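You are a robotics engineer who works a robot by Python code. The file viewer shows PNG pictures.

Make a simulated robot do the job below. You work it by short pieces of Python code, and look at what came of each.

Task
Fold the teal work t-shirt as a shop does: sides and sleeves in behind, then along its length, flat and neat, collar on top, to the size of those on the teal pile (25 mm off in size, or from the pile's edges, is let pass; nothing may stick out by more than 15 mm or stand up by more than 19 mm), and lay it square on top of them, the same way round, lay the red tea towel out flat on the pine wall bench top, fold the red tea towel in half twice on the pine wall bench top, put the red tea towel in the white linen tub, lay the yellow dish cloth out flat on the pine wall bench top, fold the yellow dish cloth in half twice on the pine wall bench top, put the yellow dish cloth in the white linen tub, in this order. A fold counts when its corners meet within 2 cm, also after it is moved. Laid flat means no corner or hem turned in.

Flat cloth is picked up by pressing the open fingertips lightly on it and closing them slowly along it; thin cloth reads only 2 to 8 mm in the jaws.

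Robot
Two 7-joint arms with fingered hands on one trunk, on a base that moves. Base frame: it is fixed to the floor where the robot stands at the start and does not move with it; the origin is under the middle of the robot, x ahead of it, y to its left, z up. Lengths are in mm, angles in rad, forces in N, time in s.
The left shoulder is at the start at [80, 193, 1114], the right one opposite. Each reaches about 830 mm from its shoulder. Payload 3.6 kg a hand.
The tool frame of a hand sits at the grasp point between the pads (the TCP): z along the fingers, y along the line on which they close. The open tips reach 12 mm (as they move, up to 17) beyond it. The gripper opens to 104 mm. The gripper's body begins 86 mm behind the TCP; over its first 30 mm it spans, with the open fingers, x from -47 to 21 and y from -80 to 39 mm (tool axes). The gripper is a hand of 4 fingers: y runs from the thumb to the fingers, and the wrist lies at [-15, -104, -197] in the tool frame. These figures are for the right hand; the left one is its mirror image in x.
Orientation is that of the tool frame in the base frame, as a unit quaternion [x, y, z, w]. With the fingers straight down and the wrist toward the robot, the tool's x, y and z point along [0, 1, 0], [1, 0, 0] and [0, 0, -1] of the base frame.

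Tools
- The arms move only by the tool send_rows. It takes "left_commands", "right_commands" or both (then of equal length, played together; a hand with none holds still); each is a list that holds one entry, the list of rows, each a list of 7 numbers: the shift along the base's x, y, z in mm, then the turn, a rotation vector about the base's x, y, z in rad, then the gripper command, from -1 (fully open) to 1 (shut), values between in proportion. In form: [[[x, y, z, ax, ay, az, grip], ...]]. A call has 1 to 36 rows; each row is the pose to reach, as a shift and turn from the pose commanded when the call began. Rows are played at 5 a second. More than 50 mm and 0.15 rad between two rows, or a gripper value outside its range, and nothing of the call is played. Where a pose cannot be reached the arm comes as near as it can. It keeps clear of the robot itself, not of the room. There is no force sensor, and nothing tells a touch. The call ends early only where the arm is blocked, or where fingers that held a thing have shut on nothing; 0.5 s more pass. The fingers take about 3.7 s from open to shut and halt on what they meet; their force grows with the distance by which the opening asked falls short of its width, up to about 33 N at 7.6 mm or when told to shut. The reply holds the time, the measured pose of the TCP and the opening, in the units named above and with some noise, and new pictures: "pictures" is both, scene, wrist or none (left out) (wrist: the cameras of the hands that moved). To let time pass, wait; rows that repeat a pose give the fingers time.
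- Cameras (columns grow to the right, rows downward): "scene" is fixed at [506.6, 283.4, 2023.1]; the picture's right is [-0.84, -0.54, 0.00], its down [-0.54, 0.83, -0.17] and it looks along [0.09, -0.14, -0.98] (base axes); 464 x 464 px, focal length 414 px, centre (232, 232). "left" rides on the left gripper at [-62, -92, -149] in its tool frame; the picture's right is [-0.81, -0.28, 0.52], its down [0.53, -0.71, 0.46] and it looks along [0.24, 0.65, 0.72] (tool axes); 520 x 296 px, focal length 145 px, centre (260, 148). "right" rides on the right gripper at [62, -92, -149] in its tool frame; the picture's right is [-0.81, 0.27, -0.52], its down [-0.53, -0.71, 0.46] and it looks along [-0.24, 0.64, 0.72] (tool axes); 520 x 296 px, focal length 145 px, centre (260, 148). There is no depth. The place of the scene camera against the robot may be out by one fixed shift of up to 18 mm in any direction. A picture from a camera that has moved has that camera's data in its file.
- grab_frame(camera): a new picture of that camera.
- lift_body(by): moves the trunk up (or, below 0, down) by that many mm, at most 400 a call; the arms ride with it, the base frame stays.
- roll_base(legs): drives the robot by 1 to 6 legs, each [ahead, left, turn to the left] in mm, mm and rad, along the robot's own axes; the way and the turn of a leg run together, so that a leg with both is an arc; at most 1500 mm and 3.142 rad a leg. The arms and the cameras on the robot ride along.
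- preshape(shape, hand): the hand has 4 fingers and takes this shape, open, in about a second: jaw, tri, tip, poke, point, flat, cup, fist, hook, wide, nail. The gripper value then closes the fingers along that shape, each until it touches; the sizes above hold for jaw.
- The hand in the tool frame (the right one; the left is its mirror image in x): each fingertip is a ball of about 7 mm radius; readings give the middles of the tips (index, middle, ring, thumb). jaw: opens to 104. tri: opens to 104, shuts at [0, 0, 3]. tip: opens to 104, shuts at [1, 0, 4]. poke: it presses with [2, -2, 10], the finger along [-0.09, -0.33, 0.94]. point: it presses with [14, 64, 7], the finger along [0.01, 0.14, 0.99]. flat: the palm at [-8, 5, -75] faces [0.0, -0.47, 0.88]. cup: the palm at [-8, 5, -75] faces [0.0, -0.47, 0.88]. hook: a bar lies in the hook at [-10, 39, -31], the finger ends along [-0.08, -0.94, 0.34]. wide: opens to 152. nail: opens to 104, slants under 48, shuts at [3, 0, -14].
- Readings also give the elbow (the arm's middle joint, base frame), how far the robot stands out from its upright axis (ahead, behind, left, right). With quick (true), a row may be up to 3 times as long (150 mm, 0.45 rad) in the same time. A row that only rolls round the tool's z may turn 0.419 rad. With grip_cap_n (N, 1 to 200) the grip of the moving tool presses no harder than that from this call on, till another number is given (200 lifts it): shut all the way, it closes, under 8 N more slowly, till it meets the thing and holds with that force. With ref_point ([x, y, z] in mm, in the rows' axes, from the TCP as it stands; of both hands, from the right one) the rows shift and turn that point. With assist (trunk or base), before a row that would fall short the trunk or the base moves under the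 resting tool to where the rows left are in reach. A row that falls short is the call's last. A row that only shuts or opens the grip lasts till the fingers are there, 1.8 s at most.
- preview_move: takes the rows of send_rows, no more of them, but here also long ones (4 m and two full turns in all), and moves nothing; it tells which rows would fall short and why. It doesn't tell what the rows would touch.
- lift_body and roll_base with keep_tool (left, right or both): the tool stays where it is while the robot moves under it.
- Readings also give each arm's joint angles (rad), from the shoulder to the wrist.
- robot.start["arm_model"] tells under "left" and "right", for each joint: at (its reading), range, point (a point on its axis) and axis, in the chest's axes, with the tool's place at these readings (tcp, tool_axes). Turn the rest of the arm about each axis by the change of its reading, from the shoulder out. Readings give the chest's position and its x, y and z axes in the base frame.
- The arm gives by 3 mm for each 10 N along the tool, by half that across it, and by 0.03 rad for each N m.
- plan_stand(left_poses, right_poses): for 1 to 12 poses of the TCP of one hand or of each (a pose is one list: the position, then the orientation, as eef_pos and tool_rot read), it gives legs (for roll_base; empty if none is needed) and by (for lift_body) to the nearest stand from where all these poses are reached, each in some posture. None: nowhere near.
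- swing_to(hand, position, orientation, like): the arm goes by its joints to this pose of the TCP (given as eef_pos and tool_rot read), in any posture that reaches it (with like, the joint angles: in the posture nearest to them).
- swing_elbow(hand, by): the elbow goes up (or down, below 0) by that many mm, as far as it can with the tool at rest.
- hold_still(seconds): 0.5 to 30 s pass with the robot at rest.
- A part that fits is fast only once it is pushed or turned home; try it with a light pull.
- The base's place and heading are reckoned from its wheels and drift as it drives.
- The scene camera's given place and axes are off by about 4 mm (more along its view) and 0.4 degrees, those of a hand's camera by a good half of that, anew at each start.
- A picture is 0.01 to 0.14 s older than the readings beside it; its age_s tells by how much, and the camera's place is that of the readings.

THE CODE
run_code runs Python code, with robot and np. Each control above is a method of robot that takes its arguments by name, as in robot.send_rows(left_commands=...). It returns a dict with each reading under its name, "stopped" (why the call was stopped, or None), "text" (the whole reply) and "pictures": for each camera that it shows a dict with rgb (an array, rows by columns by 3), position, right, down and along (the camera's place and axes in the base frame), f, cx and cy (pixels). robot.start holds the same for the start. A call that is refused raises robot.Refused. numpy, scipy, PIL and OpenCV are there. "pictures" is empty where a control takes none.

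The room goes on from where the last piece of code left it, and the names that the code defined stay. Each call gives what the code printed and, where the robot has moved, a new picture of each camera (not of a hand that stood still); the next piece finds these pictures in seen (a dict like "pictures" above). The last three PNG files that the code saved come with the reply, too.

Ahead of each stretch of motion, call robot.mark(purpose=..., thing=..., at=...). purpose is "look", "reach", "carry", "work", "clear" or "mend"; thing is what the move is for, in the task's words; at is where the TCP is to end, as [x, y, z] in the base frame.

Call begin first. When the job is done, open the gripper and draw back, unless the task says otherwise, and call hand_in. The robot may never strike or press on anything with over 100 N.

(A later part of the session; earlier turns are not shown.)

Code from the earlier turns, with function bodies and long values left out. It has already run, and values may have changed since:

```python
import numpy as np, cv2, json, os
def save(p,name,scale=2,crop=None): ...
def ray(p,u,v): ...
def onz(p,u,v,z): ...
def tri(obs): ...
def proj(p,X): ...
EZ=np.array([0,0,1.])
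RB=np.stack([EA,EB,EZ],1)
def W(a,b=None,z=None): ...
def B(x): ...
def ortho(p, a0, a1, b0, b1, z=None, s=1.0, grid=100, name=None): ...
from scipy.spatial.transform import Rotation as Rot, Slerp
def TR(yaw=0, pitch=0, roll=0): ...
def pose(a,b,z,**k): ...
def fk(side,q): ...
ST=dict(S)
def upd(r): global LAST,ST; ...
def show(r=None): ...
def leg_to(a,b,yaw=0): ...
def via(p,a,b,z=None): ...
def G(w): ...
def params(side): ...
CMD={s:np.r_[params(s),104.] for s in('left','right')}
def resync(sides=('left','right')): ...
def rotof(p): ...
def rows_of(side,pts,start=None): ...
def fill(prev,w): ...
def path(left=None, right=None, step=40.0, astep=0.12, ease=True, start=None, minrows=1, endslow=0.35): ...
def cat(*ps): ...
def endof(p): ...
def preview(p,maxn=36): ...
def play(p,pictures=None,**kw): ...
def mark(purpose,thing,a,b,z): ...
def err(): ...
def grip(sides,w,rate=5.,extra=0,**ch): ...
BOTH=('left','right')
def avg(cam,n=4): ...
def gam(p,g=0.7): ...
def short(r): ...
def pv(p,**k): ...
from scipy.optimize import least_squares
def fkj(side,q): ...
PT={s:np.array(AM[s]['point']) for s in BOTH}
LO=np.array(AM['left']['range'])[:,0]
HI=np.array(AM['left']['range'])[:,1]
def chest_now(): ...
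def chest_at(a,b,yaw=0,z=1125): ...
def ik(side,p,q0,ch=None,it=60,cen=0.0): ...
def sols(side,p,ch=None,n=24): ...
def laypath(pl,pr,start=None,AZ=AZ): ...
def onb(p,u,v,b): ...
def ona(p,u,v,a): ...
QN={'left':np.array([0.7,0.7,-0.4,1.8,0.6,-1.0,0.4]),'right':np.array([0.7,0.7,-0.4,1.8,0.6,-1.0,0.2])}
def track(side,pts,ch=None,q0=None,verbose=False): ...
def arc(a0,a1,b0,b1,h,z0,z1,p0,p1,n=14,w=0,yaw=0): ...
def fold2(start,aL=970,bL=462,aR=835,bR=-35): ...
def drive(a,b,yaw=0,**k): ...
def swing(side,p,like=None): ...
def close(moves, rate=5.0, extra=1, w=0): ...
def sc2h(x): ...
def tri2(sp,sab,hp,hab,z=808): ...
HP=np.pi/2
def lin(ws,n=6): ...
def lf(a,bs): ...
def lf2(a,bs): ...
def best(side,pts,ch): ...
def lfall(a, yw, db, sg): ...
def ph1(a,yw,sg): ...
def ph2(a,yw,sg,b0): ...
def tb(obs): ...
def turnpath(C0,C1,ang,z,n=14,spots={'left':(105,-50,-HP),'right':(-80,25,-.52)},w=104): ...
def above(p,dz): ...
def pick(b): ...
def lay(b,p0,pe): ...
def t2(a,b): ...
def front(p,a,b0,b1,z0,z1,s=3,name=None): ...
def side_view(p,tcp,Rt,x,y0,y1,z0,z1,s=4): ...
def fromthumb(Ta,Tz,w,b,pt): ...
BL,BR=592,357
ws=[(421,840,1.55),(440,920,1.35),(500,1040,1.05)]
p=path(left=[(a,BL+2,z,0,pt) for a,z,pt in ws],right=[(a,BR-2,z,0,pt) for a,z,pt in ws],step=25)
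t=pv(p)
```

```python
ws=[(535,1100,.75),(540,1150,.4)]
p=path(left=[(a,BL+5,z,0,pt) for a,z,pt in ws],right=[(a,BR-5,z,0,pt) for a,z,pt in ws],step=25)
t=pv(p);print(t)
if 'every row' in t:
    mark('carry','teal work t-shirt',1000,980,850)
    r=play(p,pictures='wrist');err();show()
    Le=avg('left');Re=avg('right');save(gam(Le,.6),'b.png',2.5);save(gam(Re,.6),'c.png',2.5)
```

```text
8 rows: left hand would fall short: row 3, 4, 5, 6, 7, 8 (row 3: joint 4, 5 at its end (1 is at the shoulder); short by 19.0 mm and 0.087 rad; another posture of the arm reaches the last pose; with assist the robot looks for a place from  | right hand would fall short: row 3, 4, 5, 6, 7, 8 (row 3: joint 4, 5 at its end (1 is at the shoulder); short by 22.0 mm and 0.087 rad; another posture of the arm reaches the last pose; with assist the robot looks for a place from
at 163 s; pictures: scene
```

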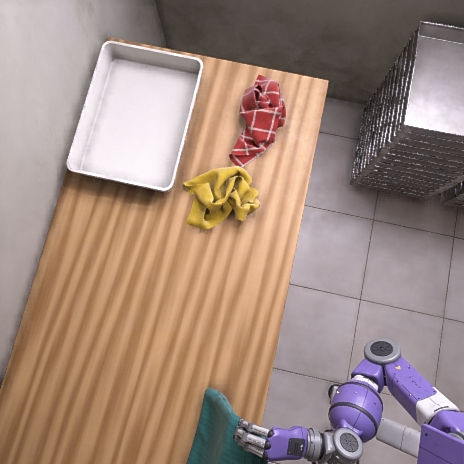

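```python
show()
def sym(ws,bl,br,**k): return path(left=[(a,bl,z,0,pt) for a,z,pt in ws],right=[(a,br,z,0,pt) for a,z,pt in ws],**k)
for ws in ([(560,1080,.9),(600,1150,.6)],[(580,1080,.9),(640,1150,.45)],[(560,1100,1.05),(600,1150,1.0)],[(600,1080,1.0),(680,1150,.7)]):
    print(ws,pv(sym(ws,BL+5,BR-5,step=25)))
```

```text
left abz [ 500.1  593.6 1040.3] w 5.2 y [0.5, -0.0, 0.87] z [0.87, 0.0, -0.5] q [0.8, 0.48, -0.55, 2.5, 2.6, 1.13, -2.35] elb [154.4 797.8 866. ]
right abz [ 500.3  355.5 1039.7] w 6.0 y [0.5, 0.01, 0.87] z [0.87, 0.0, -0.5] q [0.8, 0.49, -0.55, 2.5, 2.62, 1.12, -2.34] elb [152.3 148.8 870. ]
base ab [-19.9 478. ] head -0.008 chest [  37.3  476.8 1144.7] travel [-368.0, 168.0] t 162.6 stopped None
[(560, 1080, 0.9), (600, 1150, 0.6)] 8 rows: left hand would fall short: row 4, 5, 6, 7, 8 (row 4: joint 5 at its end (1 is at the shoulder); short by 25.0 mm and 0.07 rad; another posture of the arm reaches the last pose; with assist the robot looks for a place from which t | right hand would fall short: row 3, 4, 5, 6, 7, 8 (row 3: joint 5 at its end (1 is at the shoulder); short by 5.0 mm and 0.017 rad; another posture of the arm reaches the last pose; with assist the robot looks for a place from whi
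[(580, 1080, 0.9), (640, 1150, 0.45)] 10 rows: left hand would fall short: row 4, 5, 6, 7, 8, 9, 10 (row 4: joint 5 at its end (1 is at the shoulder); short by 9.0 mm and 0.017 rad; another posture of the arm reaches the last pose; with assist the robot looks for a place from  | right hand would fall short: row 4, 5, 6, 7, 8, 9, 10 (row 4: joint 5 at its end (1 is at the shoulder); short by 12.0 mm and 0.035 rad; another posture of the arm reaches the last pose; with assist the robot looks for a place fro
[(560, 1100, 1.05), (600, 1150, 1.0)] 8 rows: left hand would fall short: row 6, 7, 8 (row 6: joint 5 at its end (1 is at the shoulder); short by 13.0 mm and 0.017 rad; another posture of the arm reaches the last pose; with assist the robot looks for a place from which the ro | right hand would fall short: row 5, 6, 7, 8 (row 5: joint 5 at its end (1 is at the shoulder); short by 8.0 mm and 0.0 rad; another posture of the arm reaches the last pose; with assist the robot looks for a place from which the r
[(600, 1080, 1.0), (680, 1150, 0.7)] 11 rows: left hand would fall short: row 6, 7, 8, 9, 10, 11 (row 6: joint 5 at its end (1 is at the shoulder); short by 13.0 mm and 0.017 rad; another posture of the arm reaches the last pose; with assist the robot looks for a place from w | right hand would fall short: row 6, 7, 8, 9, 10, 11 (row 6: joint 5 at its end (1 is at the shoulder); short by 13.0 mm and 0.017 rad; another posture of the arm reaches the last pose; with assist the robot looks for a place from
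at 163 s; pictures: scene
```

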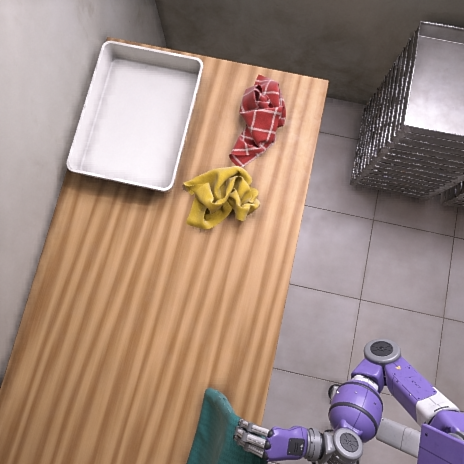

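```python
def manifold(side,p,q0,ch=None,n=40,stepq=.08):
    # walk the self-motion from q0's branch without joint limits
    global LO,HI
    lo,hi=LO.copy(),HI.copy();LO=np.full(7,-9.);HI=np.full(7,9.);LO[3]=0.01
    try:
        q,e,el=ik(side,np.array(p,float),q0,ch);out=[]
        for sg in(-1,1):
            qq=q.copy();prev=None;o=[]
            for i in range(n):
                J=fkj(side,qq)[3];nv=np.linalg.svd(J)[2][-1]
                if prev is None: nv=nv*sg
                elif nv@prev<0:nv=-nv
                prev=nv;qq,e,el=ik(side,np.array(p,float),qq+nv*stepq,ch,it=6);o.append((qq.copy(),el,e))
            out=o[::-1]+out if sg<0 else out+o
    finally: LO,HI=lo,hi
    return out
def feas(side,p,q0,ch=None):
    m=manifold(side,p,q0,ch);ok=[(q,el) for q,el,e in m if e<1 and np.all(q>LO+.02) and np.all(q<HI-.02)]
    if not ok: return 'none'
    return [(np.round(ok[i][0],2).tolist(),np.round(ok[i][1]).tolist()) for i in(0,len(ok)//2,-1)]
qn=np.array(ST['left_joint angles'])
print(feas('left',(500,594,1040,0,1.05,0),qn))
for a0,zc,p in [(170,1245,(735,976,1130,0,1.0,0)),(170,1245,(735,976,1130,0,.6,0)),(170,1245,(830,976,1040,0,.6,0)),(300,1245,(900,976,960,0,.5,0)),(300,1245,(990,976,855,0,.3,0)),(300,1145,(990,976,855,0,.3,0))]:
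    print(a0,zc,p,feas('left',p,qn,chest_at(a0,858,0,zc)))
```

```text
none
170 1245 (735, 976, 1130, 0, 1.0, 0) [([0.59, 0.02, -0.23, 2.27, 2.84, 0.87, -2.89], [321.0, 1049.0, 940.0]), ([1.14, 0.77, -1.0, 2.26, 2.7, 1.26, -1.86], [404.0, 1249.0, 1076.0]), ([2.03, 0.81, -2.01, 2.26, 2.84, 1.51, -1.24], [458.0, 1258.0, 1246.0])]
170 1245 (735, 976, 1130, 0, 0.6, 0) none
170 1245 (830, 976, 1040, 0, 0.6, 0) none
300 1245 (900, 976, 960, 0, 0.5, 0) none
300 1245 (990, 976, 855, 0, 0.3, 0) none
300 1145 (990, 976, 855, 0, 0.3, 0) none
at 163 s; pictures: none, as the robot has not moved
```

```python
def straight(side,a,b,z,swv,ch=None):
    # yaw and pitch that put the wrist straight, for an elbow swivelled out by swv from straight down
    c,C=ch or chest_now();sg=1 if side=='left' else -1
    sh=B(C@PT[side][1]+c);yw,pt=0,1.4
    for i in range(60):
        Rt=RB.T@TR(yw,pt).as_matrix();wr=np.array([a,b,z])+Rt@np.array([15*sg,-104.4,-197.2])
        d=wr-sh;D=np.linalg.norm(d);n=d/D;l1,l2=313.3,289.5;x=(l1*l1-l2*l2+D*D)/(2*D);h=np.sqrt(max(l1*l1-x*x,0))
        dn=-EZ+n*n[2];dn/=np.linalg.norm(dn);ou=np.cross(n,dn)*sg
        el=sh+n*x+h*(dn*np.cos(swv)+ou*np.sin(swv));f=(wr-el)/l2
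        yw+=.5*(np.arctan2(f[1],f[0])-yw);pt+=.5*(np.arcsin(f[2])+HP-.645-pt)
    return round(yw,2),round(pt,2),el
c,C=chest_now();sh=B(C@PT['left'][1]+c);print(sh)
wr=params('left')[:3]+RB.T@TR(0,1.05).as_matrix()@np.array([15,-104.4,-197.2]);n=(wr-sh)/np.linalg.norm(wr-sh);e=B(ST['left_elbow'])-sh;e-=n*(e@n);dn=-EZ+n*n[2];dn/=np.linalg.norm(dn)
print('swivel now',np.arctan2(e@np.cross(n,dn),e@dn))
for a,z in[(600,1060),(680,1060),(740,1060),(700,1130),(760,1130)]:
    for sw in(0,.2,.4,.6): print(a,z,sw,straight('left',a,594,z,sw))
```

```text
[  55.8  669.3 1134.5]
swivel now 0.5787524448751631
600 1060 0 (np.float64(-0.11), np.float64(1.45), array([145.8, 659.3, 834.6]))
600 1060 0.2 (np.float64(-0.23), np.float64(1.44), array([153.8, 712.1, 840.1]))
600 1060 0.4 (np.float64(-0.34), np.float64(1.41), array([163. , 763.2, 855.5]))
600 1060 0.6 (np.float64(-0.44), np.float64(1.35), array([173.1, 811.1, 881. ]))
680 1060 0 (np.float64(-0.1), np.float64(1.39), array([211.9, 654.2, 863.3]))
680 1060 0.2 (np.float64(-0.2), np.float64(1.38), array([218.5, 703.1, 868.9]))
680 1060 0.4 (np.float64(-0.3), np.float64(1.35), array([225.9, 749.8, 884.1]))
680 1060 0.6 (np.float64(-0.39), np.float64(1.3), array([234. , 792.8, 908.4]))
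740 1060 0 (np.float64(-0.09), np.float64(1.32), array([258.9, 651.4, 896.7]))
740 1060 0.2 (np.float64(-0.18), np.float64(1.31), array([264.2, 694.5, 902. ]))
740 1060 0.4 (np.float64(-0.26), np.float64(1.28), array([270.2, 735.4, 915.9]))
740 1060 0.6 (np.float64(-0.34), np.float64(1.24), array([276.7, 772.5, 937.9]))
700 1130 0 (np.float64(-0.09), np.float64(1.48), array([251.7, 651. , 890.8]))
700 1130 0.2 (np.float64(-0.2), np.float64(1.47), array([257.5, 700.1, 896.8]))
700 1130 0.4 (np.float64(-0.3), np.float64(1.43), array([263.1, 746.8, 912.8]))
700 1130 0.6 (np.float64(-0.39), np.float64(1.38), array([268.2, 789.2, 938. ]))
760 1130 0 (np.float64(-0.09), np.float64(1.4), array([292.5, 649. , 930.4]))
760 1130 0.2 (np.float64(-0.17), np.float64(1.38), array([297.1, 691. , 935.9]))
760 1130 0.4 (np.float64(-0.26), np.float64(1.35), array([301.4, 730.6, 950. ]))
760 1130 0.6 (np.float64(-0.33), np.float64(1.31), array([305.3, 766.3, 971.9]))
at 163 s; pictures: none, as the robot has not moved
```

```python
p=path(left=[(590,BL+3,1085,-.2,1.25),(660,BL+3,1125,-.38,1.42)],right=[(590,BR-3,1085,.2,1.25),(660,BR-3,1125,.38,1.42)],step=25)
t=pv(p);print(t)
if 'every row' in t:
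    mark('mend','teal work t-shirt',660,595,1125)
    r=play(p,pictures='wrist');show()
    Le=avg('left');Re=avg('right');save(gam(Le,.6),'b.png',2.5);save(gam(Re,.6),'c.png',2.5)
```

```text
9 rows: every row is in reach
left abz [ 659.8  594.8 1124.7] w 4.9 y [0.14, -0.06, 0.99] z [0.92, -0.37, -0.15] q [1.16, 0.52, -0.45, 1.78, 2.48, 0.18, -1.78] elb [241.3 813.1 927. ]
right abz [ 660.1  354.3 1125.1] w 5.5 y [0.14, 0.05, 0.99] z [0.92, 0.37, -0.15] q [1.17, 0.51, -0.45, 1.77, 2.45, 0.16, -1.76] elb [239.  140.7 926. ]
base ab [-19.9 478. ] head -0.008 chest [  37.4  476.8 1144.7] travel [-368.0, 168.0] t 165.6 stopped None
at 166 s; pictures: scene, right, left, b.png, c.png
```

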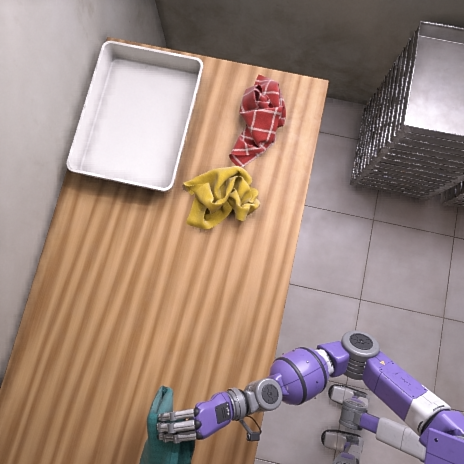

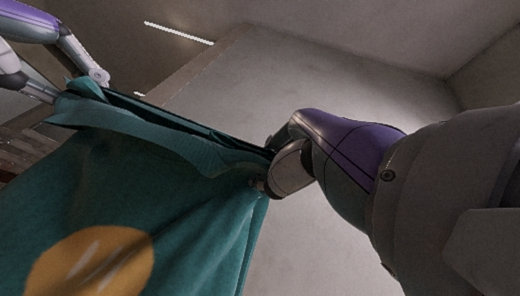

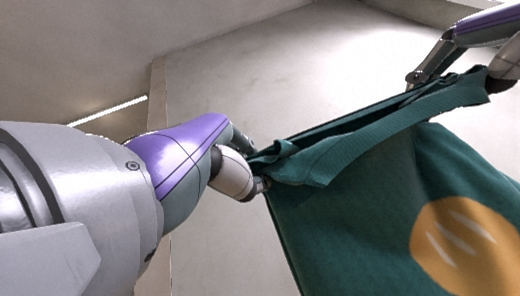

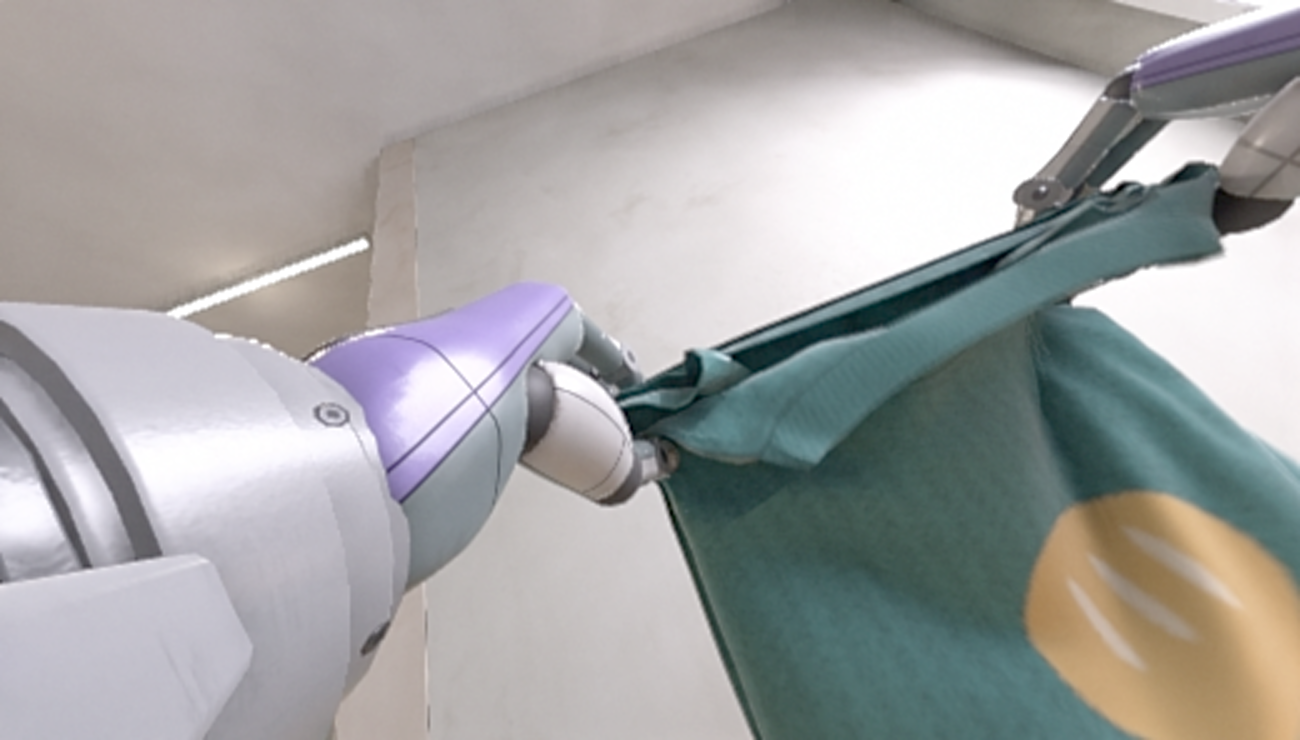

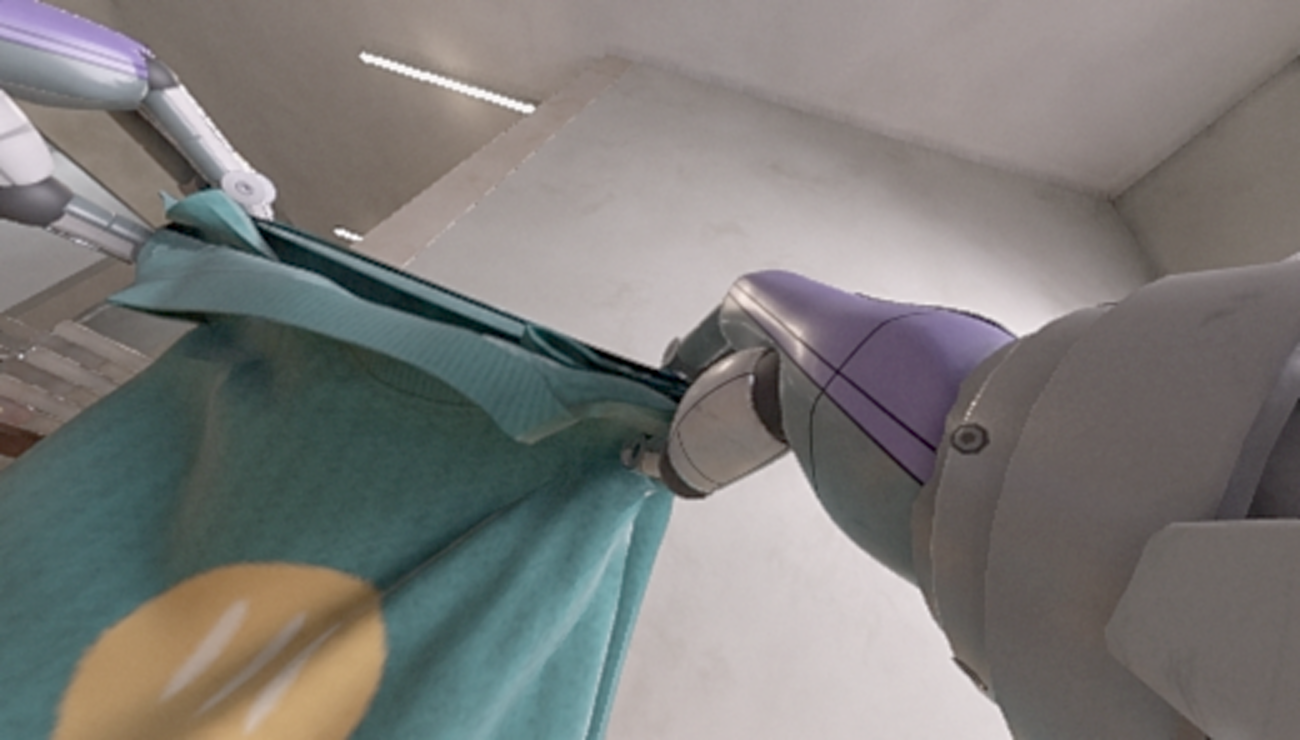

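```python
c,C=chest_now()
def flipq(q): q=np.array(q,float).copy();q[4]-=np.pi;q[5]*=-1;q[6]+=np.pi;return q
for s in BOTH:
    q0=np.array(ST[s+'_joint angles']);q1=flipq(q0)
    x0=B(C@fkj(s,q0)[0]+c)
    print(s,[np.round(B(C@fkj(s,q0+(q1-q0)*t)[0]+c)-x0).tolist() for t in np.linspace(0,1,9)])
```

```text
left [[0.0, 0.0, 0.0], [-9.0, -7.0, 13.0], [-17.0, -18.0, 17.0], [-22.0, -28.0, 13.0], [-22.0, -33.0, 5.0], [-18.0, -33.0, -4.0], [-11.0, -26.0, -10.0], [-4.0, -14.0, -9.0], [0.0, -0.0, -0.0]]
right [[0.0, 0.0, 0.0], [-8.0, 6.0, 11.0], [-15.0, 16.0, 15.0], [-19.0, 25.0, 11.0], [-19.0, 30.0, 4.0], [-15.0, 29.0, -4.0], [-9.0, 23.0, -9.0], [-3.0, 12.0, -8.0], [0.0, -0.0, 0.0]]
at 166 s; pictures: none, as the robot has not moved
```

```python
for s in BOTH:
    swing(s,CMD[s][:6].copy(),flipq(ST[s+'_joint angles']))
show();err()
ws=[(600,1145,.9),(500,1150,.35)]
p=path(left=[(610,BL+4,1140,-.15,1.0),(500,BL+5,1150,0,.35)],right=[(610,BR-4,1140,.15,1.0),(500,BR-5,1150,0,.35)],step=25)
print(pv(p))
```

```text
Traceback (most recent call last):
  File "code81", line 3, in <module>
    swing(s,CMD[s][:6].copy(),flipq(ST[s+'_joint angles']))
    ~~~~~^^^^^^^^^^^^^^^^^^^^^^^^^^^^^^^^^^^^^^^^^^^^^^^^^^
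  File "code32", line 10, in swing
    r=upd(robot.swing_to(hand=side,position=[float(v) for v in W(p[:3])],orientation=[float(v) for v in rotof(p).as_quat()],like=[float(v) for v in like]))
          ~~~~~~~~~~~~~~^^^^^^^^^^^^^^^^^^^^^^^^^^^^^^^^^^^^^^^^^^^^^^^^^^^^^^^^^^^^^^^^^^^^^^^^^^^^^^^^^^^^^^^^^^^^^^^^^^^^^^^^^^^^^^^^^^^^^^^^^^^^^^^^^^
Refused: it found no way there; nothing moved
at 167 s; pictures: scene
```

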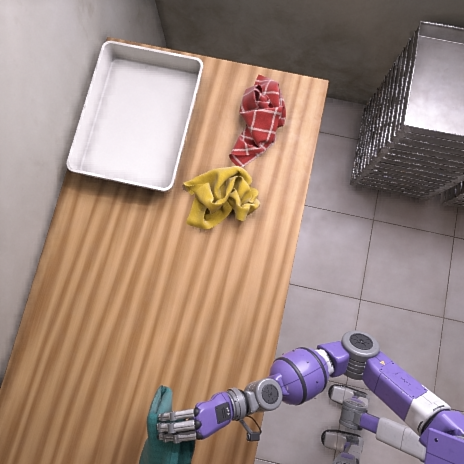

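```python
def mirror(pts,bl,br):
    L_=np.array([(a,bl,z,y,pt,0,0) for a,z,y,pt in pts],float);R_=L_.copy();R_[:,1]=br;R_[:,3]*=-1
    return {'left':L_,'right':R_}
def flipseq(y2,top=1.72,dy=0):
    pts=[(660,1125,-.36,1.52),(660,1125,(-.36+y2)/2,(1.52+top)/2+.03),(660,1125,y2,top)]
    pts+=[(660,1125,y2+dy*k,top-.145*k) for k in range(1,5)]
    a,z,y,pt=pts[-1]
    n=7
    pts+=[(660-160*k/n,1125+25*k/n,y*(1-k/n),pt+(.35-pt)*k/n) for k in range(1,n+1)]
    return mirror(pts,BL+3,BR-3)
for y2 in(-.38,-.42,-.46,-.5,-.54,-.58):
    try: print(y2,pv(flipseq(y2))[:330])
    except robot.Refused as e: print(y2,e)
```

```text
-0.38 14 rows: every row is in reach
-0.42 14 rows: every row is in reach
-0.46 14 rows: every row is in reach
-0.5 14 rows: every row is in reach
-0.54 14 rows: every row is in reach
-0.58 14 rows: every row is in reach
at 167 s; pictures: scene
```

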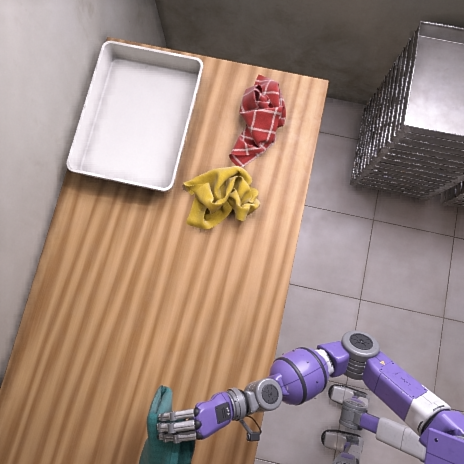

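```python
def tail(pts,n=8):
    a,z,y,pt=pts[-1];return pts+[(a+(500-a)*k/n,z+(1150-z)*k/n,y*(1-k/n),pt+(.35-pt)*k/n) for k in range(1,n+1)]
print('direct',pv(mirror(tail([(660,1125,-.38,1.42)],9),BL+3,BR-3))[:200])
for y2,top in[(-.42,1.55),(-.46,1.55),(-.42,1.62),(-.46,1.62),(-.5,1.62)]:
    pts=[(660,1125,-.38,(1.42+top)/2),(660,1125,y2,top)]+[(660,1125,y2,top-.14*k) for k in range(1,4)]
    print(y2,top,pv(mirror(tail(pts),BL+3,BR-3))[:200])
```

```text
direct 10 rows: left hand would fall short: row 4, 5, 6, 7, 8, 9, 10 (row 4: joint 5 at its end (1 is at the shoulder); short by 7.0 mm and 0.052 rad; another posture of the arm reaches the last pose; with a
-0.42 1.55 13 rows: right hand would fall short: row 8, 9, 10, 11, 12, 13 (row 8: joint 1, 3, 5 at its end (1 is at the shoulder); short by 21.0 mm and 0.122 rad; another posture of the arm reaches the last pose
-0.46 1.55 13 rows: every row is in reach
-0.42 1.62 13 rows: every row is in reach
-0.46 1.62 13 rows: every row is in reach
-0.5 1.62 13 rows: every row is in reach
at 167 s; pictures: scene
```

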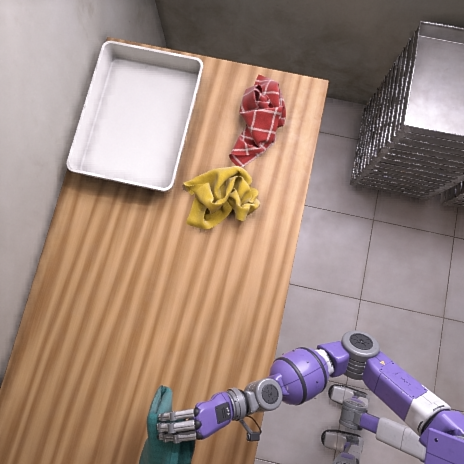

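```python
y2,top=-.46,1.62
pts=[(660,1125,-.38,(1.42+top)/2),(660,1125,y2,top)]+[(660,1125,y2,top-.14*k) for k in range(1,4)]
r=play(mirror(pts,BL+3,BR-3));show()
p=path(left=[(500,BL+5,1150,0,.35)],right=[(500,BR-5,1150,0,.35)],step=25);print(pv(p))
```

```text
left abz [ 660.5  595.6 1124.8] w 3.4 y [0.33, -0.16, 0.93] z [0.84, -0.41, -0.37] q [1.57, 0.87, -0.96, 1.82, 2.74, 0.35, -1.56] elb [ 253.9  891.8 1037. ]
right abz [ 660.4  354.2 1124.8] w 5.2 y [0.32, 0.16, 0.93] z [0.83, 0.42, -0.36] q [1.57, 0.86, -0.96, 1.8, 2.72, 0.32, -1.54] elb [ 250.8   61.5 1036. ]
base ab [-19.9 478. ] head -0.008 chest [  37.5  476.8 1144.6] travel [-368.0, 168.0] t 168.9 stopped None
10 rows: left hand would fall short: row 4, 5, 6, 7, 8, 9, 10 (row 4: joint 1, 3, 5 at its end (1 is at the shoulder); short by 19.0 mm and 0.122 rad; another posture of the arm reaches the last pose; with assist the robot looks for a plac | right hand would fall short: row 4, 5, 6, 7, 8, 9, 10 (row 4: joint 1, 3, 5 at its end (1 is at the shoulder); short by 17.0 mm and 0.105 rad; another posture of the arm reaches the last pose; with assist the robot looks for a pla
at 169 s; pictures: scene, right, left
```

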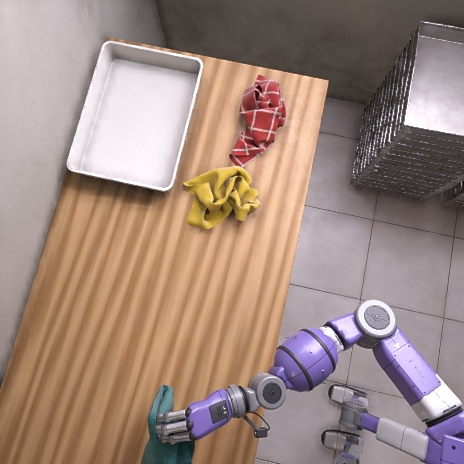

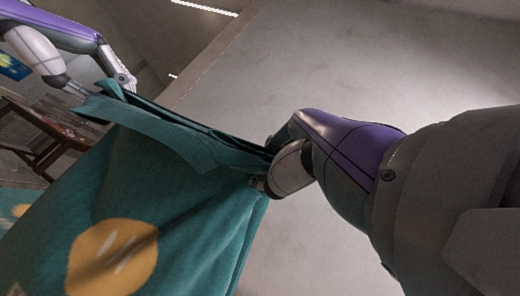

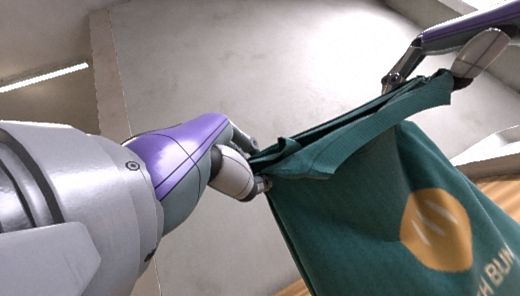

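```python
def swivel(side):
    c,C=chest_now();q=np.array(ST[side+'_joint angles']);P=fkj(side,q)[2];P=np.array([B(C@p+c) for p in P]);sg=1 if side=='left' else -1
    n=P[5]-P[1];n/=np.linalg.norm(n);e=P[3]-P[1];e-=n*(e@n);dn=-EZ+n*n[2];dn/=np.linalg.norm(dn)
    return float(np.arctan2(e@np.cross(n,dn)*sg,e@dn))
def wristpose(side,q5,q6):
    # hand yaw, pitch (roll 0, TCP and elbow swivel as now) that give these wrist joints
    c,C=chest_now();q0=np.array(ST[side+'_joint angles']);sw=swivel(side);sg=1 if side=='left' else -1;p=CMD[side]
    def f(x):
        q=np.r_[x[:4],q5,q6,x[4]];xx,RR,P,J=fkj(side,q);P=np.array([B(C@u+c) for u in P])
        n=P[5]-P[1];n/=np.linalg.norm(n);e=P[3]-P[1];e-=n*(e@n);dn=-EZ+n*n[2];dn/=np.linalg.norm(dn)
        return np.r_[(B(C@xx+c)-p[:3])/200,Rot.from_matrix(C@RR@TR(x[5],x[6]).as_matrix().T).as_rotvec(),np.arctan2(e@np.cross(n,dn)*sg,e@dn)-sw]
    o=least_squares(f,np.r_[q0[:4],q0[6],p[3],p[4]]);return np.round(o.x[5:],3).tolist(),round(o.cost,6)
for s in BOTH:
    q5=ST[s+'_joint angles'][4];print(s,swivel(s),[(q6,wristpose(s,q5,q6)) for q6 in(.33,.15,0,-.15,-.3)])
```

```text
left 1.1986472271497375 [(0.33, ([-0.466, 1.196], np.float64(0.0))), (0.15, ([-0.574, 1.183], np.float64(0.0))), (0, ([-0.663, 1.166], np.float64(0.0))), (-0.15, ([-0.751, 1.145], np.float64(0.0))), (-0.3, ([-0.838, 1.119], np.float64(0.0)))]
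right 1.192502168715393 [(0.33, ([0.455, 1.202], np.float64(0.0))), (0.15, ([0.563, 1.187], np.float64(0.0))), (0, ([0.652, 1.169], np.float64(0.0))), (-0.15, ([0.74, 1.146], np.float64(0.0))), (-0.3, ([0.827, 1.118], np.float64(0.0)))]
at 169 s; pictures: none, as the robot has not moved
```

```python
import inspect
show()
print(CMD)
```

```text
left abz [ 660.5  595.6 1124.8] w 3.4 y [0.33, -0.16, 0.93] z [0.84, -0.41, -0.37] q [1.57, 0.87, -0.96, 1.82, 2.74, 0.35, -1.56] elb [ 253.9  891.8 1037. ]
right abz [ 660.4  354.2 1124.8] w 5.2 y [0.32, 0.16, 0.93] z [0.83, 0.42, -0.36] q [1.57, 0.86, -0.96, 1.8, 2.72, 0.32, -1.54] elb [ 250.8   61.5 1036. ]
base ab [-19.9 478. ] head -0.008 chest [  37.5  476.8 1144.6] travel [-368.0, 168.0] t 168.9 stopped None
{'left': array([ 660. ,  595. , 1125. ,   -0.5,    1.2,    0. ,    0. ]), 'right': array([ 660. ,  354. , 1125. ,    0.5,    1.2,    0. ,    0. ])}
at 169 s; pictures: none, as the robot has not moved
```

```python
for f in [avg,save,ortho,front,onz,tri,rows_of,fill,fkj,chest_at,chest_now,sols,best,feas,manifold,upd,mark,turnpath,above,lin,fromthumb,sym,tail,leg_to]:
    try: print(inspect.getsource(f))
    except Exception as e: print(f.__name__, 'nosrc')
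print(LO,HI,QN)
ps=avg('scene');pl=avg('left');pr=avg('right')
save(ps,'s',2);save(pl,'l',2);save(pr,'r',2)
```

```text
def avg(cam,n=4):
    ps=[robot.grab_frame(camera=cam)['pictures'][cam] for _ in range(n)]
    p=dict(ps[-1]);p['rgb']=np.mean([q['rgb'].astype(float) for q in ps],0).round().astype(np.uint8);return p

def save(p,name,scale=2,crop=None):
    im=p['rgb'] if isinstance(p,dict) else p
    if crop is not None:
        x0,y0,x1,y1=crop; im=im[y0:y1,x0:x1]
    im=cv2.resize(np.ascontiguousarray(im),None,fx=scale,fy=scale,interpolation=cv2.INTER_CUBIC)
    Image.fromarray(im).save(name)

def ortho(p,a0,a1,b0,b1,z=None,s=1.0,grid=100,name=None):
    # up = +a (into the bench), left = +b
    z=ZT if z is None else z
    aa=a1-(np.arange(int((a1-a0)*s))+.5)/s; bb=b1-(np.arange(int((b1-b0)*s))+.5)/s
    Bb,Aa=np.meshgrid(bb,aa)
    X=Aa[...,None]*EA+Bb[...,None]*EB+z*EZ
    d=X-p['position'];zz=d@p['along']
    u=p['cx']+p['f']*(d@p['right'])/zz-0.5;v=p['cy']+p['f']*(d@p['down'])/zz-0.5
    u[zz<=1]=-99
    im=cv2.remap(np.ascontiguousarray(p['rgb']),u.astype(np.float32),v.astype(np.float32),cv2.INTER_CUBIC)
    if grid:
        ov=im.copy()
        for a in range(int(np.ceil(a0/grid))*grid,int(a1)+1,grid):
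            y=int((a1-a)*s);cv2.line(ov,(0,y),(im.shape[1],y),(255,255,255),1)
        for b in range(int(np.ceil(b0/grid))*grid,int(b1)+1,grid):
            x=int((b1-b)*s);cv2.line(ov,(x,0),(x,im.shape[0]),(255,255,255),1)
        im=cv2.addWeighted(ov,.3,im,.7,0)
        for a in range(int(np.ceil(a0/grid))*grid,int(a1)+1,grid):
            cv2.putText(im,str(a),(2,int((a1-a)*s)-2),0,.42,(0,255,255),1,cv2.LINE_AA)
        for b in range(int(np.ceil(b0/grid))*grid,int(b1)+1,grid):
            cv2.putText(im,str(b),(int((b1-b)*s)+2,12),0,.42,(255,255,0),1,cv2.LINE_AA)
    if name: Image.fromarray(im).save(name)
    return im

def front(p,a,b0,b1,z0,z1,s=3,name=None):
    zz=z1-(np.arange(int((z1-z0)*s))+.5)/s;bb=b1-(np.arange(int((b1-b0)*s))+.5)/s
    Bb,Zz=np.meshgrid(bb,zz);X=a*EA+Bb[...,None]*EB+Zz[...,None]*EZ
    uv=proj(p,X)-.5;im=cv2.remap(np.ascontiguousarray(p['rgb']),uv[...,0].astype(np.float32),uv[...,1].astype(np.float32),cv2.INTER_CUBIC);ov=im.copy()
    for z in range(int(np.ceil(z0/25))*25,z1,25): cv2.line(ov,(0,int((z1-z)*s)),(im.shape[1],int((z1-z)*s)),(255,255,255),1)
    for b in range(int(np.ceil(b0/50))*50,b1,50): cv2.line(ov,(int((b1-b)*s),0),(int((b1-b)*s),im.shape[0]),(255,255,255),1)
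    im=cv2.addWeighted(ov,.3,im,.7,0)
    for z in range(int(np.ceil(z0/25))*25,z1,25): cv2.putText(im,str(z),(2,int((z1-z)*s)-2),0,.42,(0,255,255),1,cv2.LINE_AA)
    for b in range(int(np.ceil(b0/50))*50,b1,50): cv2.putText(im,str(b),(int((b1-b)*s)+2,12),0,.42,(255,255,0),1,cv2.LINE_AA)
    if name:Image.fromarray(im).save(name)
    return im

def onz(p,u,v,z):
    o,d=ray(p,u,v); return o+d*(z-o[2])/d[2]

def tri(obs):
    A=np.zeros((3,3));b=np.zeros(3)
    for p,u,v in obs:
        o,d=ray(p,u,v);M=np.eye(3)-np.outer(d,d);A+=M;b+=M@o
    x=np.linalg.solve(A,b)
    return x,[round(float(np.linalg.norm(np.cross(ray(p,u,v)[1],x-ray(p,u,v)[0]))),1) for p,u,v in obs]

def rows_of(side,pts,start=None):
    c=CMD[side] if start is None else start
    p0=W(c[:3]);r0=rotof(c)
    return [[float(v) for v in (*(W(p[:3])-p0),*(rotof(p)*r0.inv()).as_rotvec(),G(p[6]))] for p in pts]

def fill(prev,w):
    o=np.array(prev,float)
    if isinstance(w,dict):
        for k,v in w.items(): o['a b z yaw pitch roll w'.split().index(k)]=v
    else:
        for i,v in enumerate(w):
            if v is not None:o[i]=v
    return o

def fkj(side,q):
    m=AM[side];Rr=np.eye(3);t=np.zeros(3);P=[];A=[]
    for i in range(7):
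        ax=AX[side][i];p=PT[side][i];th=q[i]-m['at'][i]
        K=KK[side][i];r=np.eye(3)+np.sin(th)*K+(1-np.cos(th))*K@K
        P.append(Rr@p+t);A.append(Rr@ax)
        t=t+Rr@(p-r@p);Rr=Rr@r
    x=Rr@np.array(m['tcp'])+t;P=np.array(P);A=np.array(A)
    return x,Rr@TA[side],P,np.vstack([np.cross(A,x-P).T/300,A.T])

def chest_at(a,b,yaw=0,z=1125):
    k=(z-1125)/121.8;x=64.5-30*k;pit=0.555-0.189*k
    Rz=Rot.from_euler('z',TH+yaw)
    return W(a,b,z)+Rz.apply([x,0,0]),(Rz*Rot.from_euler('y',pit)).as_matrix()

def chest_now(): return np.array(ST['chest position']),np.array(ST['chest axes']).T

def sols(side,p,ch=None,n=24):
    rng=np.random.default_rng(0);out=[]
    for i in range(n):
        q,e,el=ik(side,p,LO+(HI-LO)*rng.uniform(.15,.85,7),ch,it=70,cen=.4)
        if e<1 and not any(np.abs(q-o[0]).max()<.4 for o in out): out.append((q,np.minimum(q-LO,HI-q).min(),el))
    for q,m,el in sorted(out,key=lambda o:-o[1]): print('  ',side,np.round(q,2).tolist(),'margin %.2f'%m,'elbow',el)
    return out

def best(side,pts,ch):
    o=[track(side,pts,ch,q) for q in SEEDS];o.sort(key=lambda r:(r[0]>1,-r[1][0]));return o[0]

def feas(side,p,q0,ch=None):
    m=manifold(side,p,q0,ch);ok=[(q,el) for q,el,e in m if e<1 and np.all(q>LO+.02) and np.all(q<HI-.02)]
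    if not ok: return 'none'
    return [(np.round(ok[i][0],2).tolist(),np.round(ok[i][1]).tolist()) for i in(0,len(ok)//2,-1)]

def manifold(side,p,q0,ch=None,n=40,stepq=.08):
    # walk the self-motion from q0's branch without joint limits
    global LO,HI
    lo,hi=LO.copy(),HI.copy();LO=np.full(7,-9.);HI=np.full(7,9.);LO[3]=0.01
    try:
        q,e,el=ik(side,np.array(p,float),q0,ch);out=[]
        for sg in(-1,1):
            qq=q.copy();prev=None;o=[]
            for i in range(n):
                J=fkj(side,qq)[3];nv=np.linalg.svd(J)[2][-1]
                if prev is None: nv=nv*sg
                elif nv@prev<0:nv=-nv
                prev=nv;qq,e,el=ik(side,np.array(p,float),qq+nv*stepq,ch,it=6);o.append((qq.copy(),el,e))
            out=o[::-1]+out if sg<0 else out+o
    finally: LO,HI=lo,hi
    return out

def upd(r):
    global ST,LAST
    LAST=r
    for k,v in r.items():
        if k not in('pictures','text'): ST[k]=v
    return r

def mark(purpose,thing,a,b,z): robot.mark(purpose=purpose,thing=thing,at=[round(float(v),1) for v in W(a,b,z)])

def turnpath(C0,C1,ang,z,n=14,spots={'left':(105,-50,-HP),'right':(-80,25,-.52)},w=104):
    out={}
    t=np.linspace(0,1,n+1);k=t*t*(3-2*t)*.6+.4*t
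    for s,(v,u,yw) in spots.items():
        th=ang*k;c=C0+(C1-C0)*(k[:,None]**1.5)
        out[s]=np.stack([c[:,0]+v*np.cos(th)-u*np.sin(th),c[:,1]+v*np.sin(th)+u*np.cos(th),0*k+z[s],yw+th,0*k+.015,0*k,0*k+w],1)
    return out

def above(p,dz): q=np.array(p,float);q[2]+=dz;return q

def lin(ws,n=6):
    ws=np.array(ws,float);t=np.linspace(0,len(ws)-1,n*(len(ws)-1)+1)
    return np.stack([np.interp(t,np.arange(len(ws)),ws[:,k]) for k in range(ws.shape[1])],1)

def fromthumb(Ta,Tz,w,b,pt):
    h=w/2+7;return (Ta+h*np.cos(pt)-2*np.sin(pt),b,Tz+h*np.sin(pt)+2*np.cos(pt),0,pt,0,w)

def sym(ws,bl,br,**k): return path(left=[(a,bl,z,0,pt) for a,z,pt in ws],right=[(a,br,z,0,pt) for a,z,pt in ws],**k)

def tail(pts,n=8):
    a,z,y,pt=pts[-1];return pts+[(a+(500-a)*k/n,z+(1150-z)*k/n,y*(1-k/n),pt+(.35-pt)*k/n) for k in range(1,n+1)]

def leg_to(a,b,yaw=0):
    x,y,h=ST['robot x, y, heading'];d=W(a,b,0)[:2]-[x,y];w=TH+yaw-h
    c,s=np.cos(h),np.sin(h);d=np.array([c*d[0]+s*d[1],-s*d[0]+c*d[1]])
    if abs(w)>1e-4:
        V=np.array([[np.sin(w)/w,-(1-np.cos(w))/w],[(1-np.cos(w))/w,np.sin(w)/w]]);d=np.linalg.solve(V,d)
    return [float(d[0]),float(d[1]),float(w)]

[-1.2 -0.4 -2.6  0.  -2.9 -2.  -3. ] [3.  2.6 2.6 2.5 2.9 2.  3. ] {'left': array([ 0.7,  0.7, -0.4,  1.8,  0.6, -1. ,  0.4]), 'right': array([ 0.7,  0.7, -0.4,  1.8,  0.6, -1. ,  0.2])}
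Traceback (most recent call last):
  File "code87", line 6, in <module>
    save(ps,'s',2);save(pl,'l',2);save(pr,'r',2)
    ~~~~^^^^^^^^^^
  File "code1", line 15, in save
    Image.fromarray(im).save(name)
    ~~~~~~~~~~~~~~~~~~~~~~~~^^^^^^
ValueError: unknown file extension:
at 169 s; pictures: none, as the robot has not moved
```

```python
save(ps,'s.png',2);save(pl,'l.png',2);save(pr,'r.png',2)
print(ST['left_joint angles'],ST['right_joint angles'])
print(LAST['text'])
```

```text
[1.567, 0.871, -0.96, 1.819, 2.745, 0.346, -1.555] [1.567, 0.86, -0.958, 1.801, 2.724, 0.318, -1.541]
time_s: 168.9
left_eef_pos: [407.9, 790.3, 1124.8]
left_tool_rot: [0.611, 0.556, 0.378, 0.417]
left_gripper_width: 3.4
left_shape: jaw
left_fingertips: [[-11.0, 10.4, 3.9], [11.1, 9.9, 3.7], [28.3, 2.9, 0.3], [-3.9, -8.1, 2.2]]
left_joint angles: [1.567, 0.871, -0.96, 1.819, 2.745, 0.346, -1.555]
left_elbow: [-77.0, 924.0, 1037.0]
right_eef_pos: [493.0, 564.4, 1124.8]
right_tool_rot: [0.301, 0.768, 0.526, 0.207]
right_gripper_width: 5.2
right_shape: jaw
right_fingertips: [[6.1, 9.4, 3.8], [-11.5, 9.9, 3.7], [-28.1, 4.3, -0.1], [1.4, -8.0, 2.0]]
right_joint angles: [1.567, 0.86, -0.958, 1.801, 2.724, 0.318, -1.541]
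right_elbow: [213.0, 146.0, 1036.0]
left joints allow a turn about the tool's z of: [5.236, -0.524]
right joints allow a turn about the tool's z of: [0.524, -5.236]
trunk travel left (down, up): [-368.0, 168.0]
robot x, y, heading: [-187.2, 440.3, 0.353]
stands out: [710.0, 270.0, 490.0, 490.0]
chest position: [-133.1, 459.4, 1144.6]
chest axes: [[0.8076, 0.2985, -0.5085], [-0.3467, 0.938, 0.0], [0.477, 0.1763, 0.861]]
at 169 s; pictures: s.png, l.png, r.png
```

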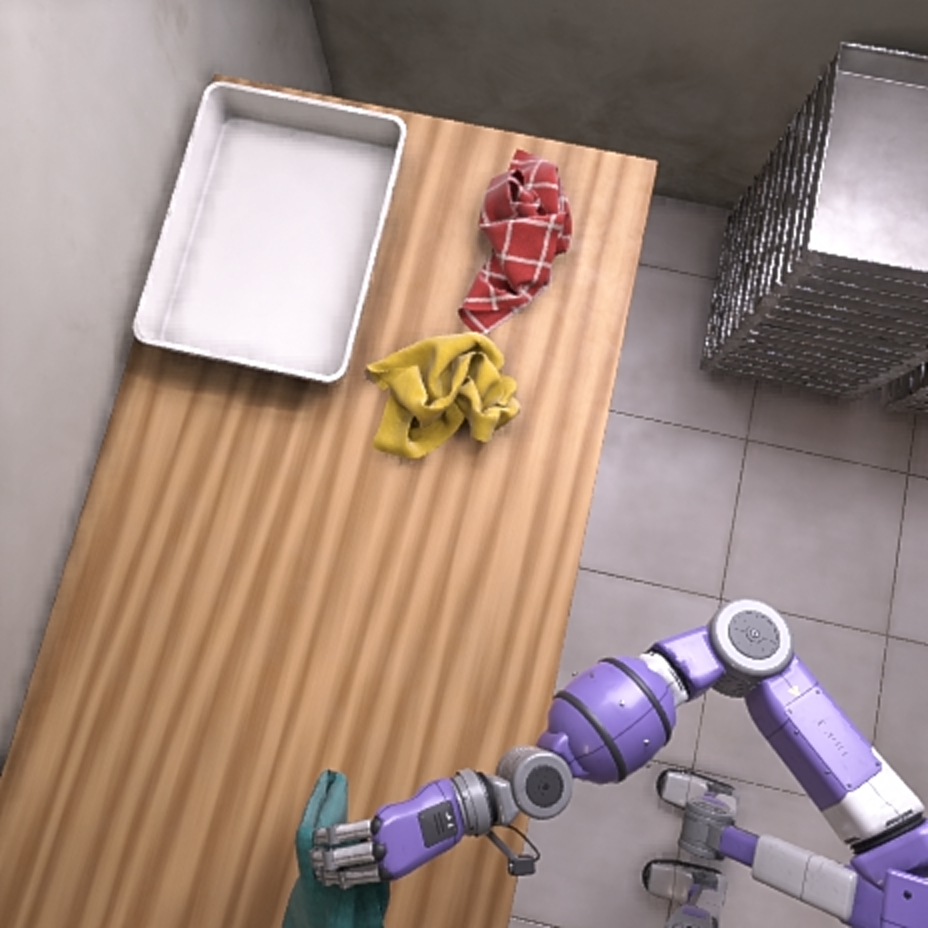

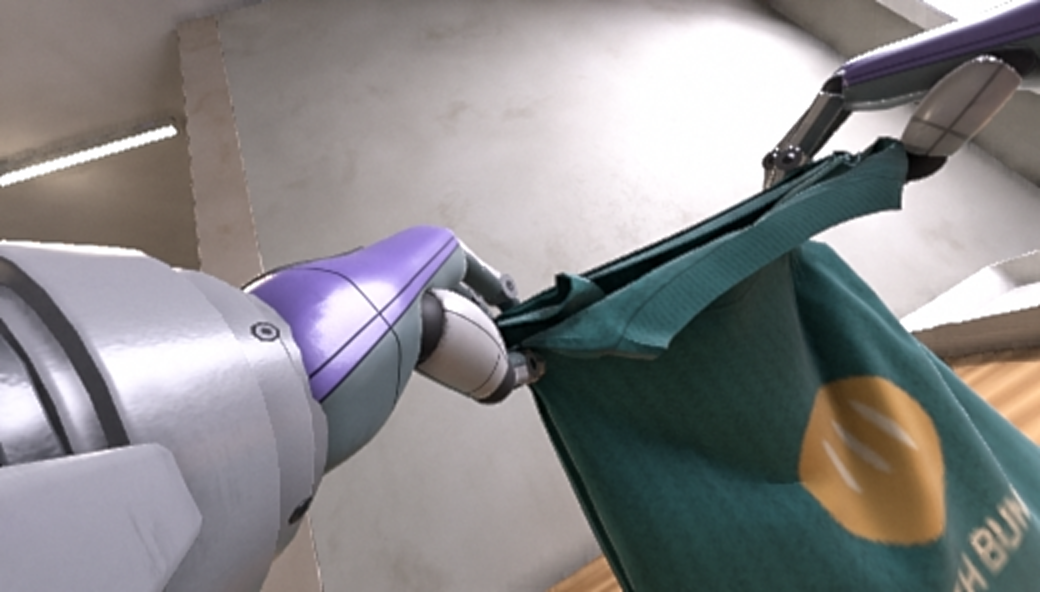

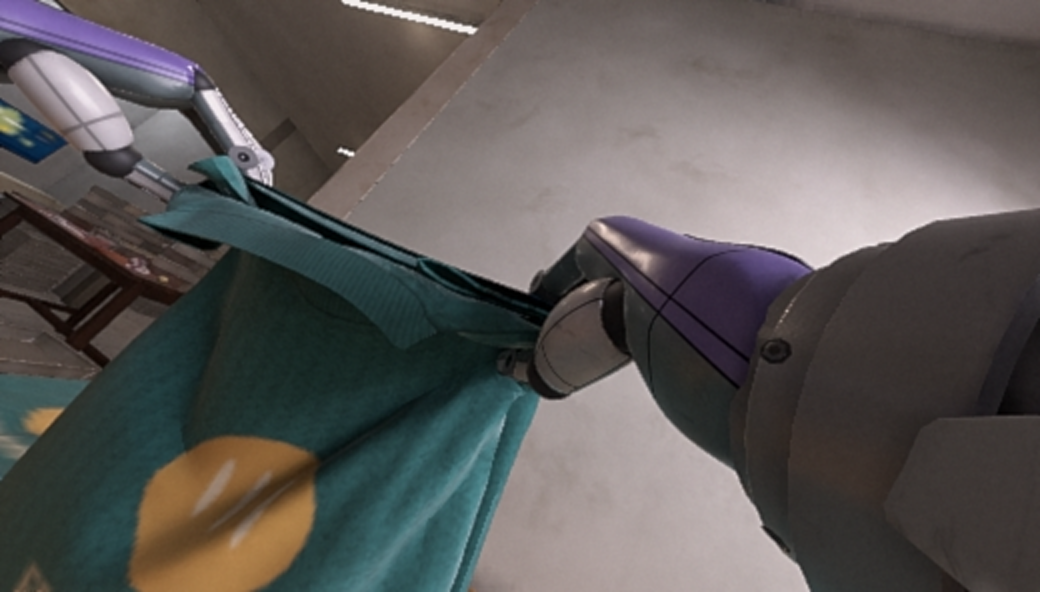

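```python
def wp2(side,pos,sw,q5,q6,x0=None):
    c,C=chest_now();q0=np.array(ST[side+'_joint angles']);sg=1 if side=='left' else -1;p=CMD[side]
    def f(x):
        q=np.r_[x[:4],q5,q6,x[4]];xx,RR,P,J=fkj(side,q);P=np.array([B(C@u+c) for u in P])
        n=P[5]-P[1];n/=np.linalg.norm(n);e=P[3]-P[1];e-=n*(e@n);dn=-EZ+n*n[2];dn/=np.linalg.norm(dn)
        return np.r_[(B(C@xx+c)-pos)/200,Rot.from_matrix(C@RR@TR(x[5],x[6]).as_matrix().T).as_rotvec(),np.arctan2(e@np.cross(n,dn)*sg,e@dn)-sw]
    o=least_squares(f,np.r_[q0[:4],q0[6],p[3],p[4]] if x0 is None else x0);return np.round(o.x,2).tolist(),round(o.cost,6)
print(swivel('left'),swivel('right'))
for a in (660,720,780,820,850,880):
    for q6 in (0.15,0,-.15,-.3):
        print(a,q6,wp2('left',np.array([a,595,1125.]),1.2,2.78,q6))
```

```text
1.1986472271497375 1.192502168715393
660 0.15 ([1.58, 0.89, -0.95, 1.75, -1.54, -0.57, 1.18], np.float64(0.0))
660 0 ([1.6, 0.89, -0.95, 1.68, -1.5, -0.66, 1.17], np.float64(0.0))
660 -0.15 ([1.64, 0.88, -0.96, 1.6, -1.47, -0.75, 1.15], np.float64(0.0))
660 -0.3 ([1.68, 0.87, -0.98, 1.51, -1.44, -0.84, 1.13], np.float64(0.0))
720 0.15 ([1.71, 0.75, -1.05, 1.51, -1.55, -0.5, 1.15], np.float64(0.0))
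720 0 ([1.73, 0.75, -1.05, 1.44, -1.52, -0.58, 1.14], np.float64(0.0))
720 -0.15 ([1.76, 0.75, -1.05, 1.35, -1.49, -0.67, 1.12], np.float64(0.0))
720 -0.3 ([1.79, 0.73, -1.07, 1.26, -1.47, -0.75, 1.1], np.float64(0.0))
780 0.15 ([1.83, 0.59, -1.12, 1.22, -1.56, -0.4, 1.12], np.float64(0.0))
780 0 ([1.84, 0.59, -1.12, 1.15, -1.53, -0.48, 1.11], np.float64(0.0))
780 -0.15 ([1.87, 0.58, -1.12, 1.06, -1.51, -0.57, 1.09], np.float64(0.0))
780 -0.3 ([1.9, 0.56, -1.13, 0.96, -1.5, -0.64, 1.07], np.float64(0.0))
820 0.15 ([1.9, 0.46, -1.15, 0.98, -1.57, -0.31, 1.09], np.float64(0.0))
820 0 ([1.92, 0.46, -1.16, 0.91, -1.55, -0.4, 1.08], np.float64(0.0))
820 -0.15 ([1.94, 0.44, -1.16, 0.81, -1.53, -0.48, 1.06], np.float64(0.0))
820 -0.3 ([1.97, 0.41, -1.17, 0.7, -1.52, -0.55, 1.04], np.float64(0.0))
850 0.15 ([1.96, 0.32, -1.18, 0.74, -1.58, -0.23, 1.06], np.float64(0.0))
850 0 ([1.98, 0.32, -1.18, 0.66, -1.56, -0.31, 1.05], np.float64(0.0))
850 -0.15 ([2.01, 0.29, -1.18, 0.55, -1.55, -0.38, 1.03], np.float64(0.0))
850 -0.3 ([2.05, 0.24, -1.19, 0.39, -1.54, -0.44, 1.01], np.float64(0.0))
880 0.15 ([2.14, 0.02, -1.81, 0.19, -0.98, -0.05, 1.0], np.float64(4.6e-05))
880 0 ([2.09, 0.05, -1.22, 0.2, -1.56, -0.14, 0.98], np.float64(0.000246))
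880 -0.15 ([2.09, 0.09, -1.22, 0.2, -1.55, -0.25, 0.98], np.float64(0.001331))
880 -0.3 ([2.09, 0.13, -1.21, 0.2, -1.55, -0.36, 0.98], np.float64(0.004894))
at 169 s; pictures: none, as the robot has not moved
```

```python
def mpath(ws,bl,br,**k): return path(left=[(a,bl,z,y,pt) for a,z,y,pt in ws],right=[(a,br,z,-y,pt) for a,z,y,pt in ws],**k)
w1=[(750,1128,-.48,1.12),(822,1130,-.54,1.02)]
w2=[(800,1135,-.45,.78),(720,1140,-.2,.52),(600,1150,0,.35)]
p=mpath(w1+w2,595,354);print(pv(p))
r=robot.preview_move(**{s+'_commands':[rows_of(s,v)] for s,v in p.items()});print(r['text'])
for cen in (0,.05,.25):
    q=np.array(ST['left_joint angles']);o=[]
    for pt in p['left']:
        q,e,el=ik('left',pt,q,it=16,cen=cen);o.append((np.round(q[4:],2).tolist(),round(e)))
    print(cen,o)
```

```text
14 rows: every row is in reach
every row is in reach
left fingertips at the last pose, as now bent (base frame): [[365.0, 762.0, 1150.0], [358.0, 783.0, 1150.0], [344.0, 796.0, 1151.0], [346.0, 763.0, 1145.0]]
right fingertips at the last pose, as now bent (base frame): [[445.0, 553.0, 1150.0], [451.0, 535.0, 1150.0], [451.0, 518.0, 1152.0], [430.0, 542.0, 1145.0]]
0 [([2.76, 0.29, -1.56], 0), ([2.8, 0.21, -1.58], 0), ([2.86, 0.1, -1.59], 0), ([2.86, -0.08, -1.56], 0), ([2.86, -0.28, -1.47], 0), ([2.84, -0.18, -1.16], 0), ([2.86, -0.09, -0.86], 0), ([2.86, -0.01, -0.53], 0), ([2.86, 0.05, -0.23], 108), ([2.86, 0.06, 0.02], 220), ([2.81, -0.02, 0.31], 333), ([2.43, -0.15, 0.77], 390), ([1.33, -0.71, 1.42], 126), ([1.25, -0.95, 1.35], 5)]
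0.05 [([2.67, 0.31, -1.43], 0), ([2.61, 0.24, -1.31], 0), ([2.51, 0.12, -1.18], 0), ([2.3, -0.11, -1.09], 0), ([2.18, -0.36, -1.12], 0), ([1.95, -0.3, -0.63], 0), ([1.66, -0.28, -0.08], 0), ([1.29, -0.38, 0.43], 0), ([1.07, -0.59, 0.68], 0), ([0.97, -0.84, 0.82], 0), ([0.93, -1.07, 0.91], 0), ([0.93, -1.26, 0.99], 0), ([0.93, -1.38, 1.03], 0), ([0.93, -1.46, 1.06], 0)]
0.25 [([2.48, 0.37, -1.13], 0), ([2.37, 0.32, -0.94], 0), ([2.18, 0.2, -0.72], 0), ([1.63, -0.29, -0.73], 0), ([1.61, -0.52, -1.0], 0), ([1.33, -0.54, -0.59], 0), ([1.09, -0.63, -0.24], 0), ([0.88, -0.77, 0.05], 0), ([0.74, -0.95, 0.28], 0), ([0.66, -1.15, 0.47], 0), ([0.66, -1.35, 0.62], 0), ([0.7, -1.5, 0.76], 0), ([0.75, -1.57, 0.87], 0), ([0.8, -1.61, 0.94], 0)]
at 169 s; pictures: scene
```

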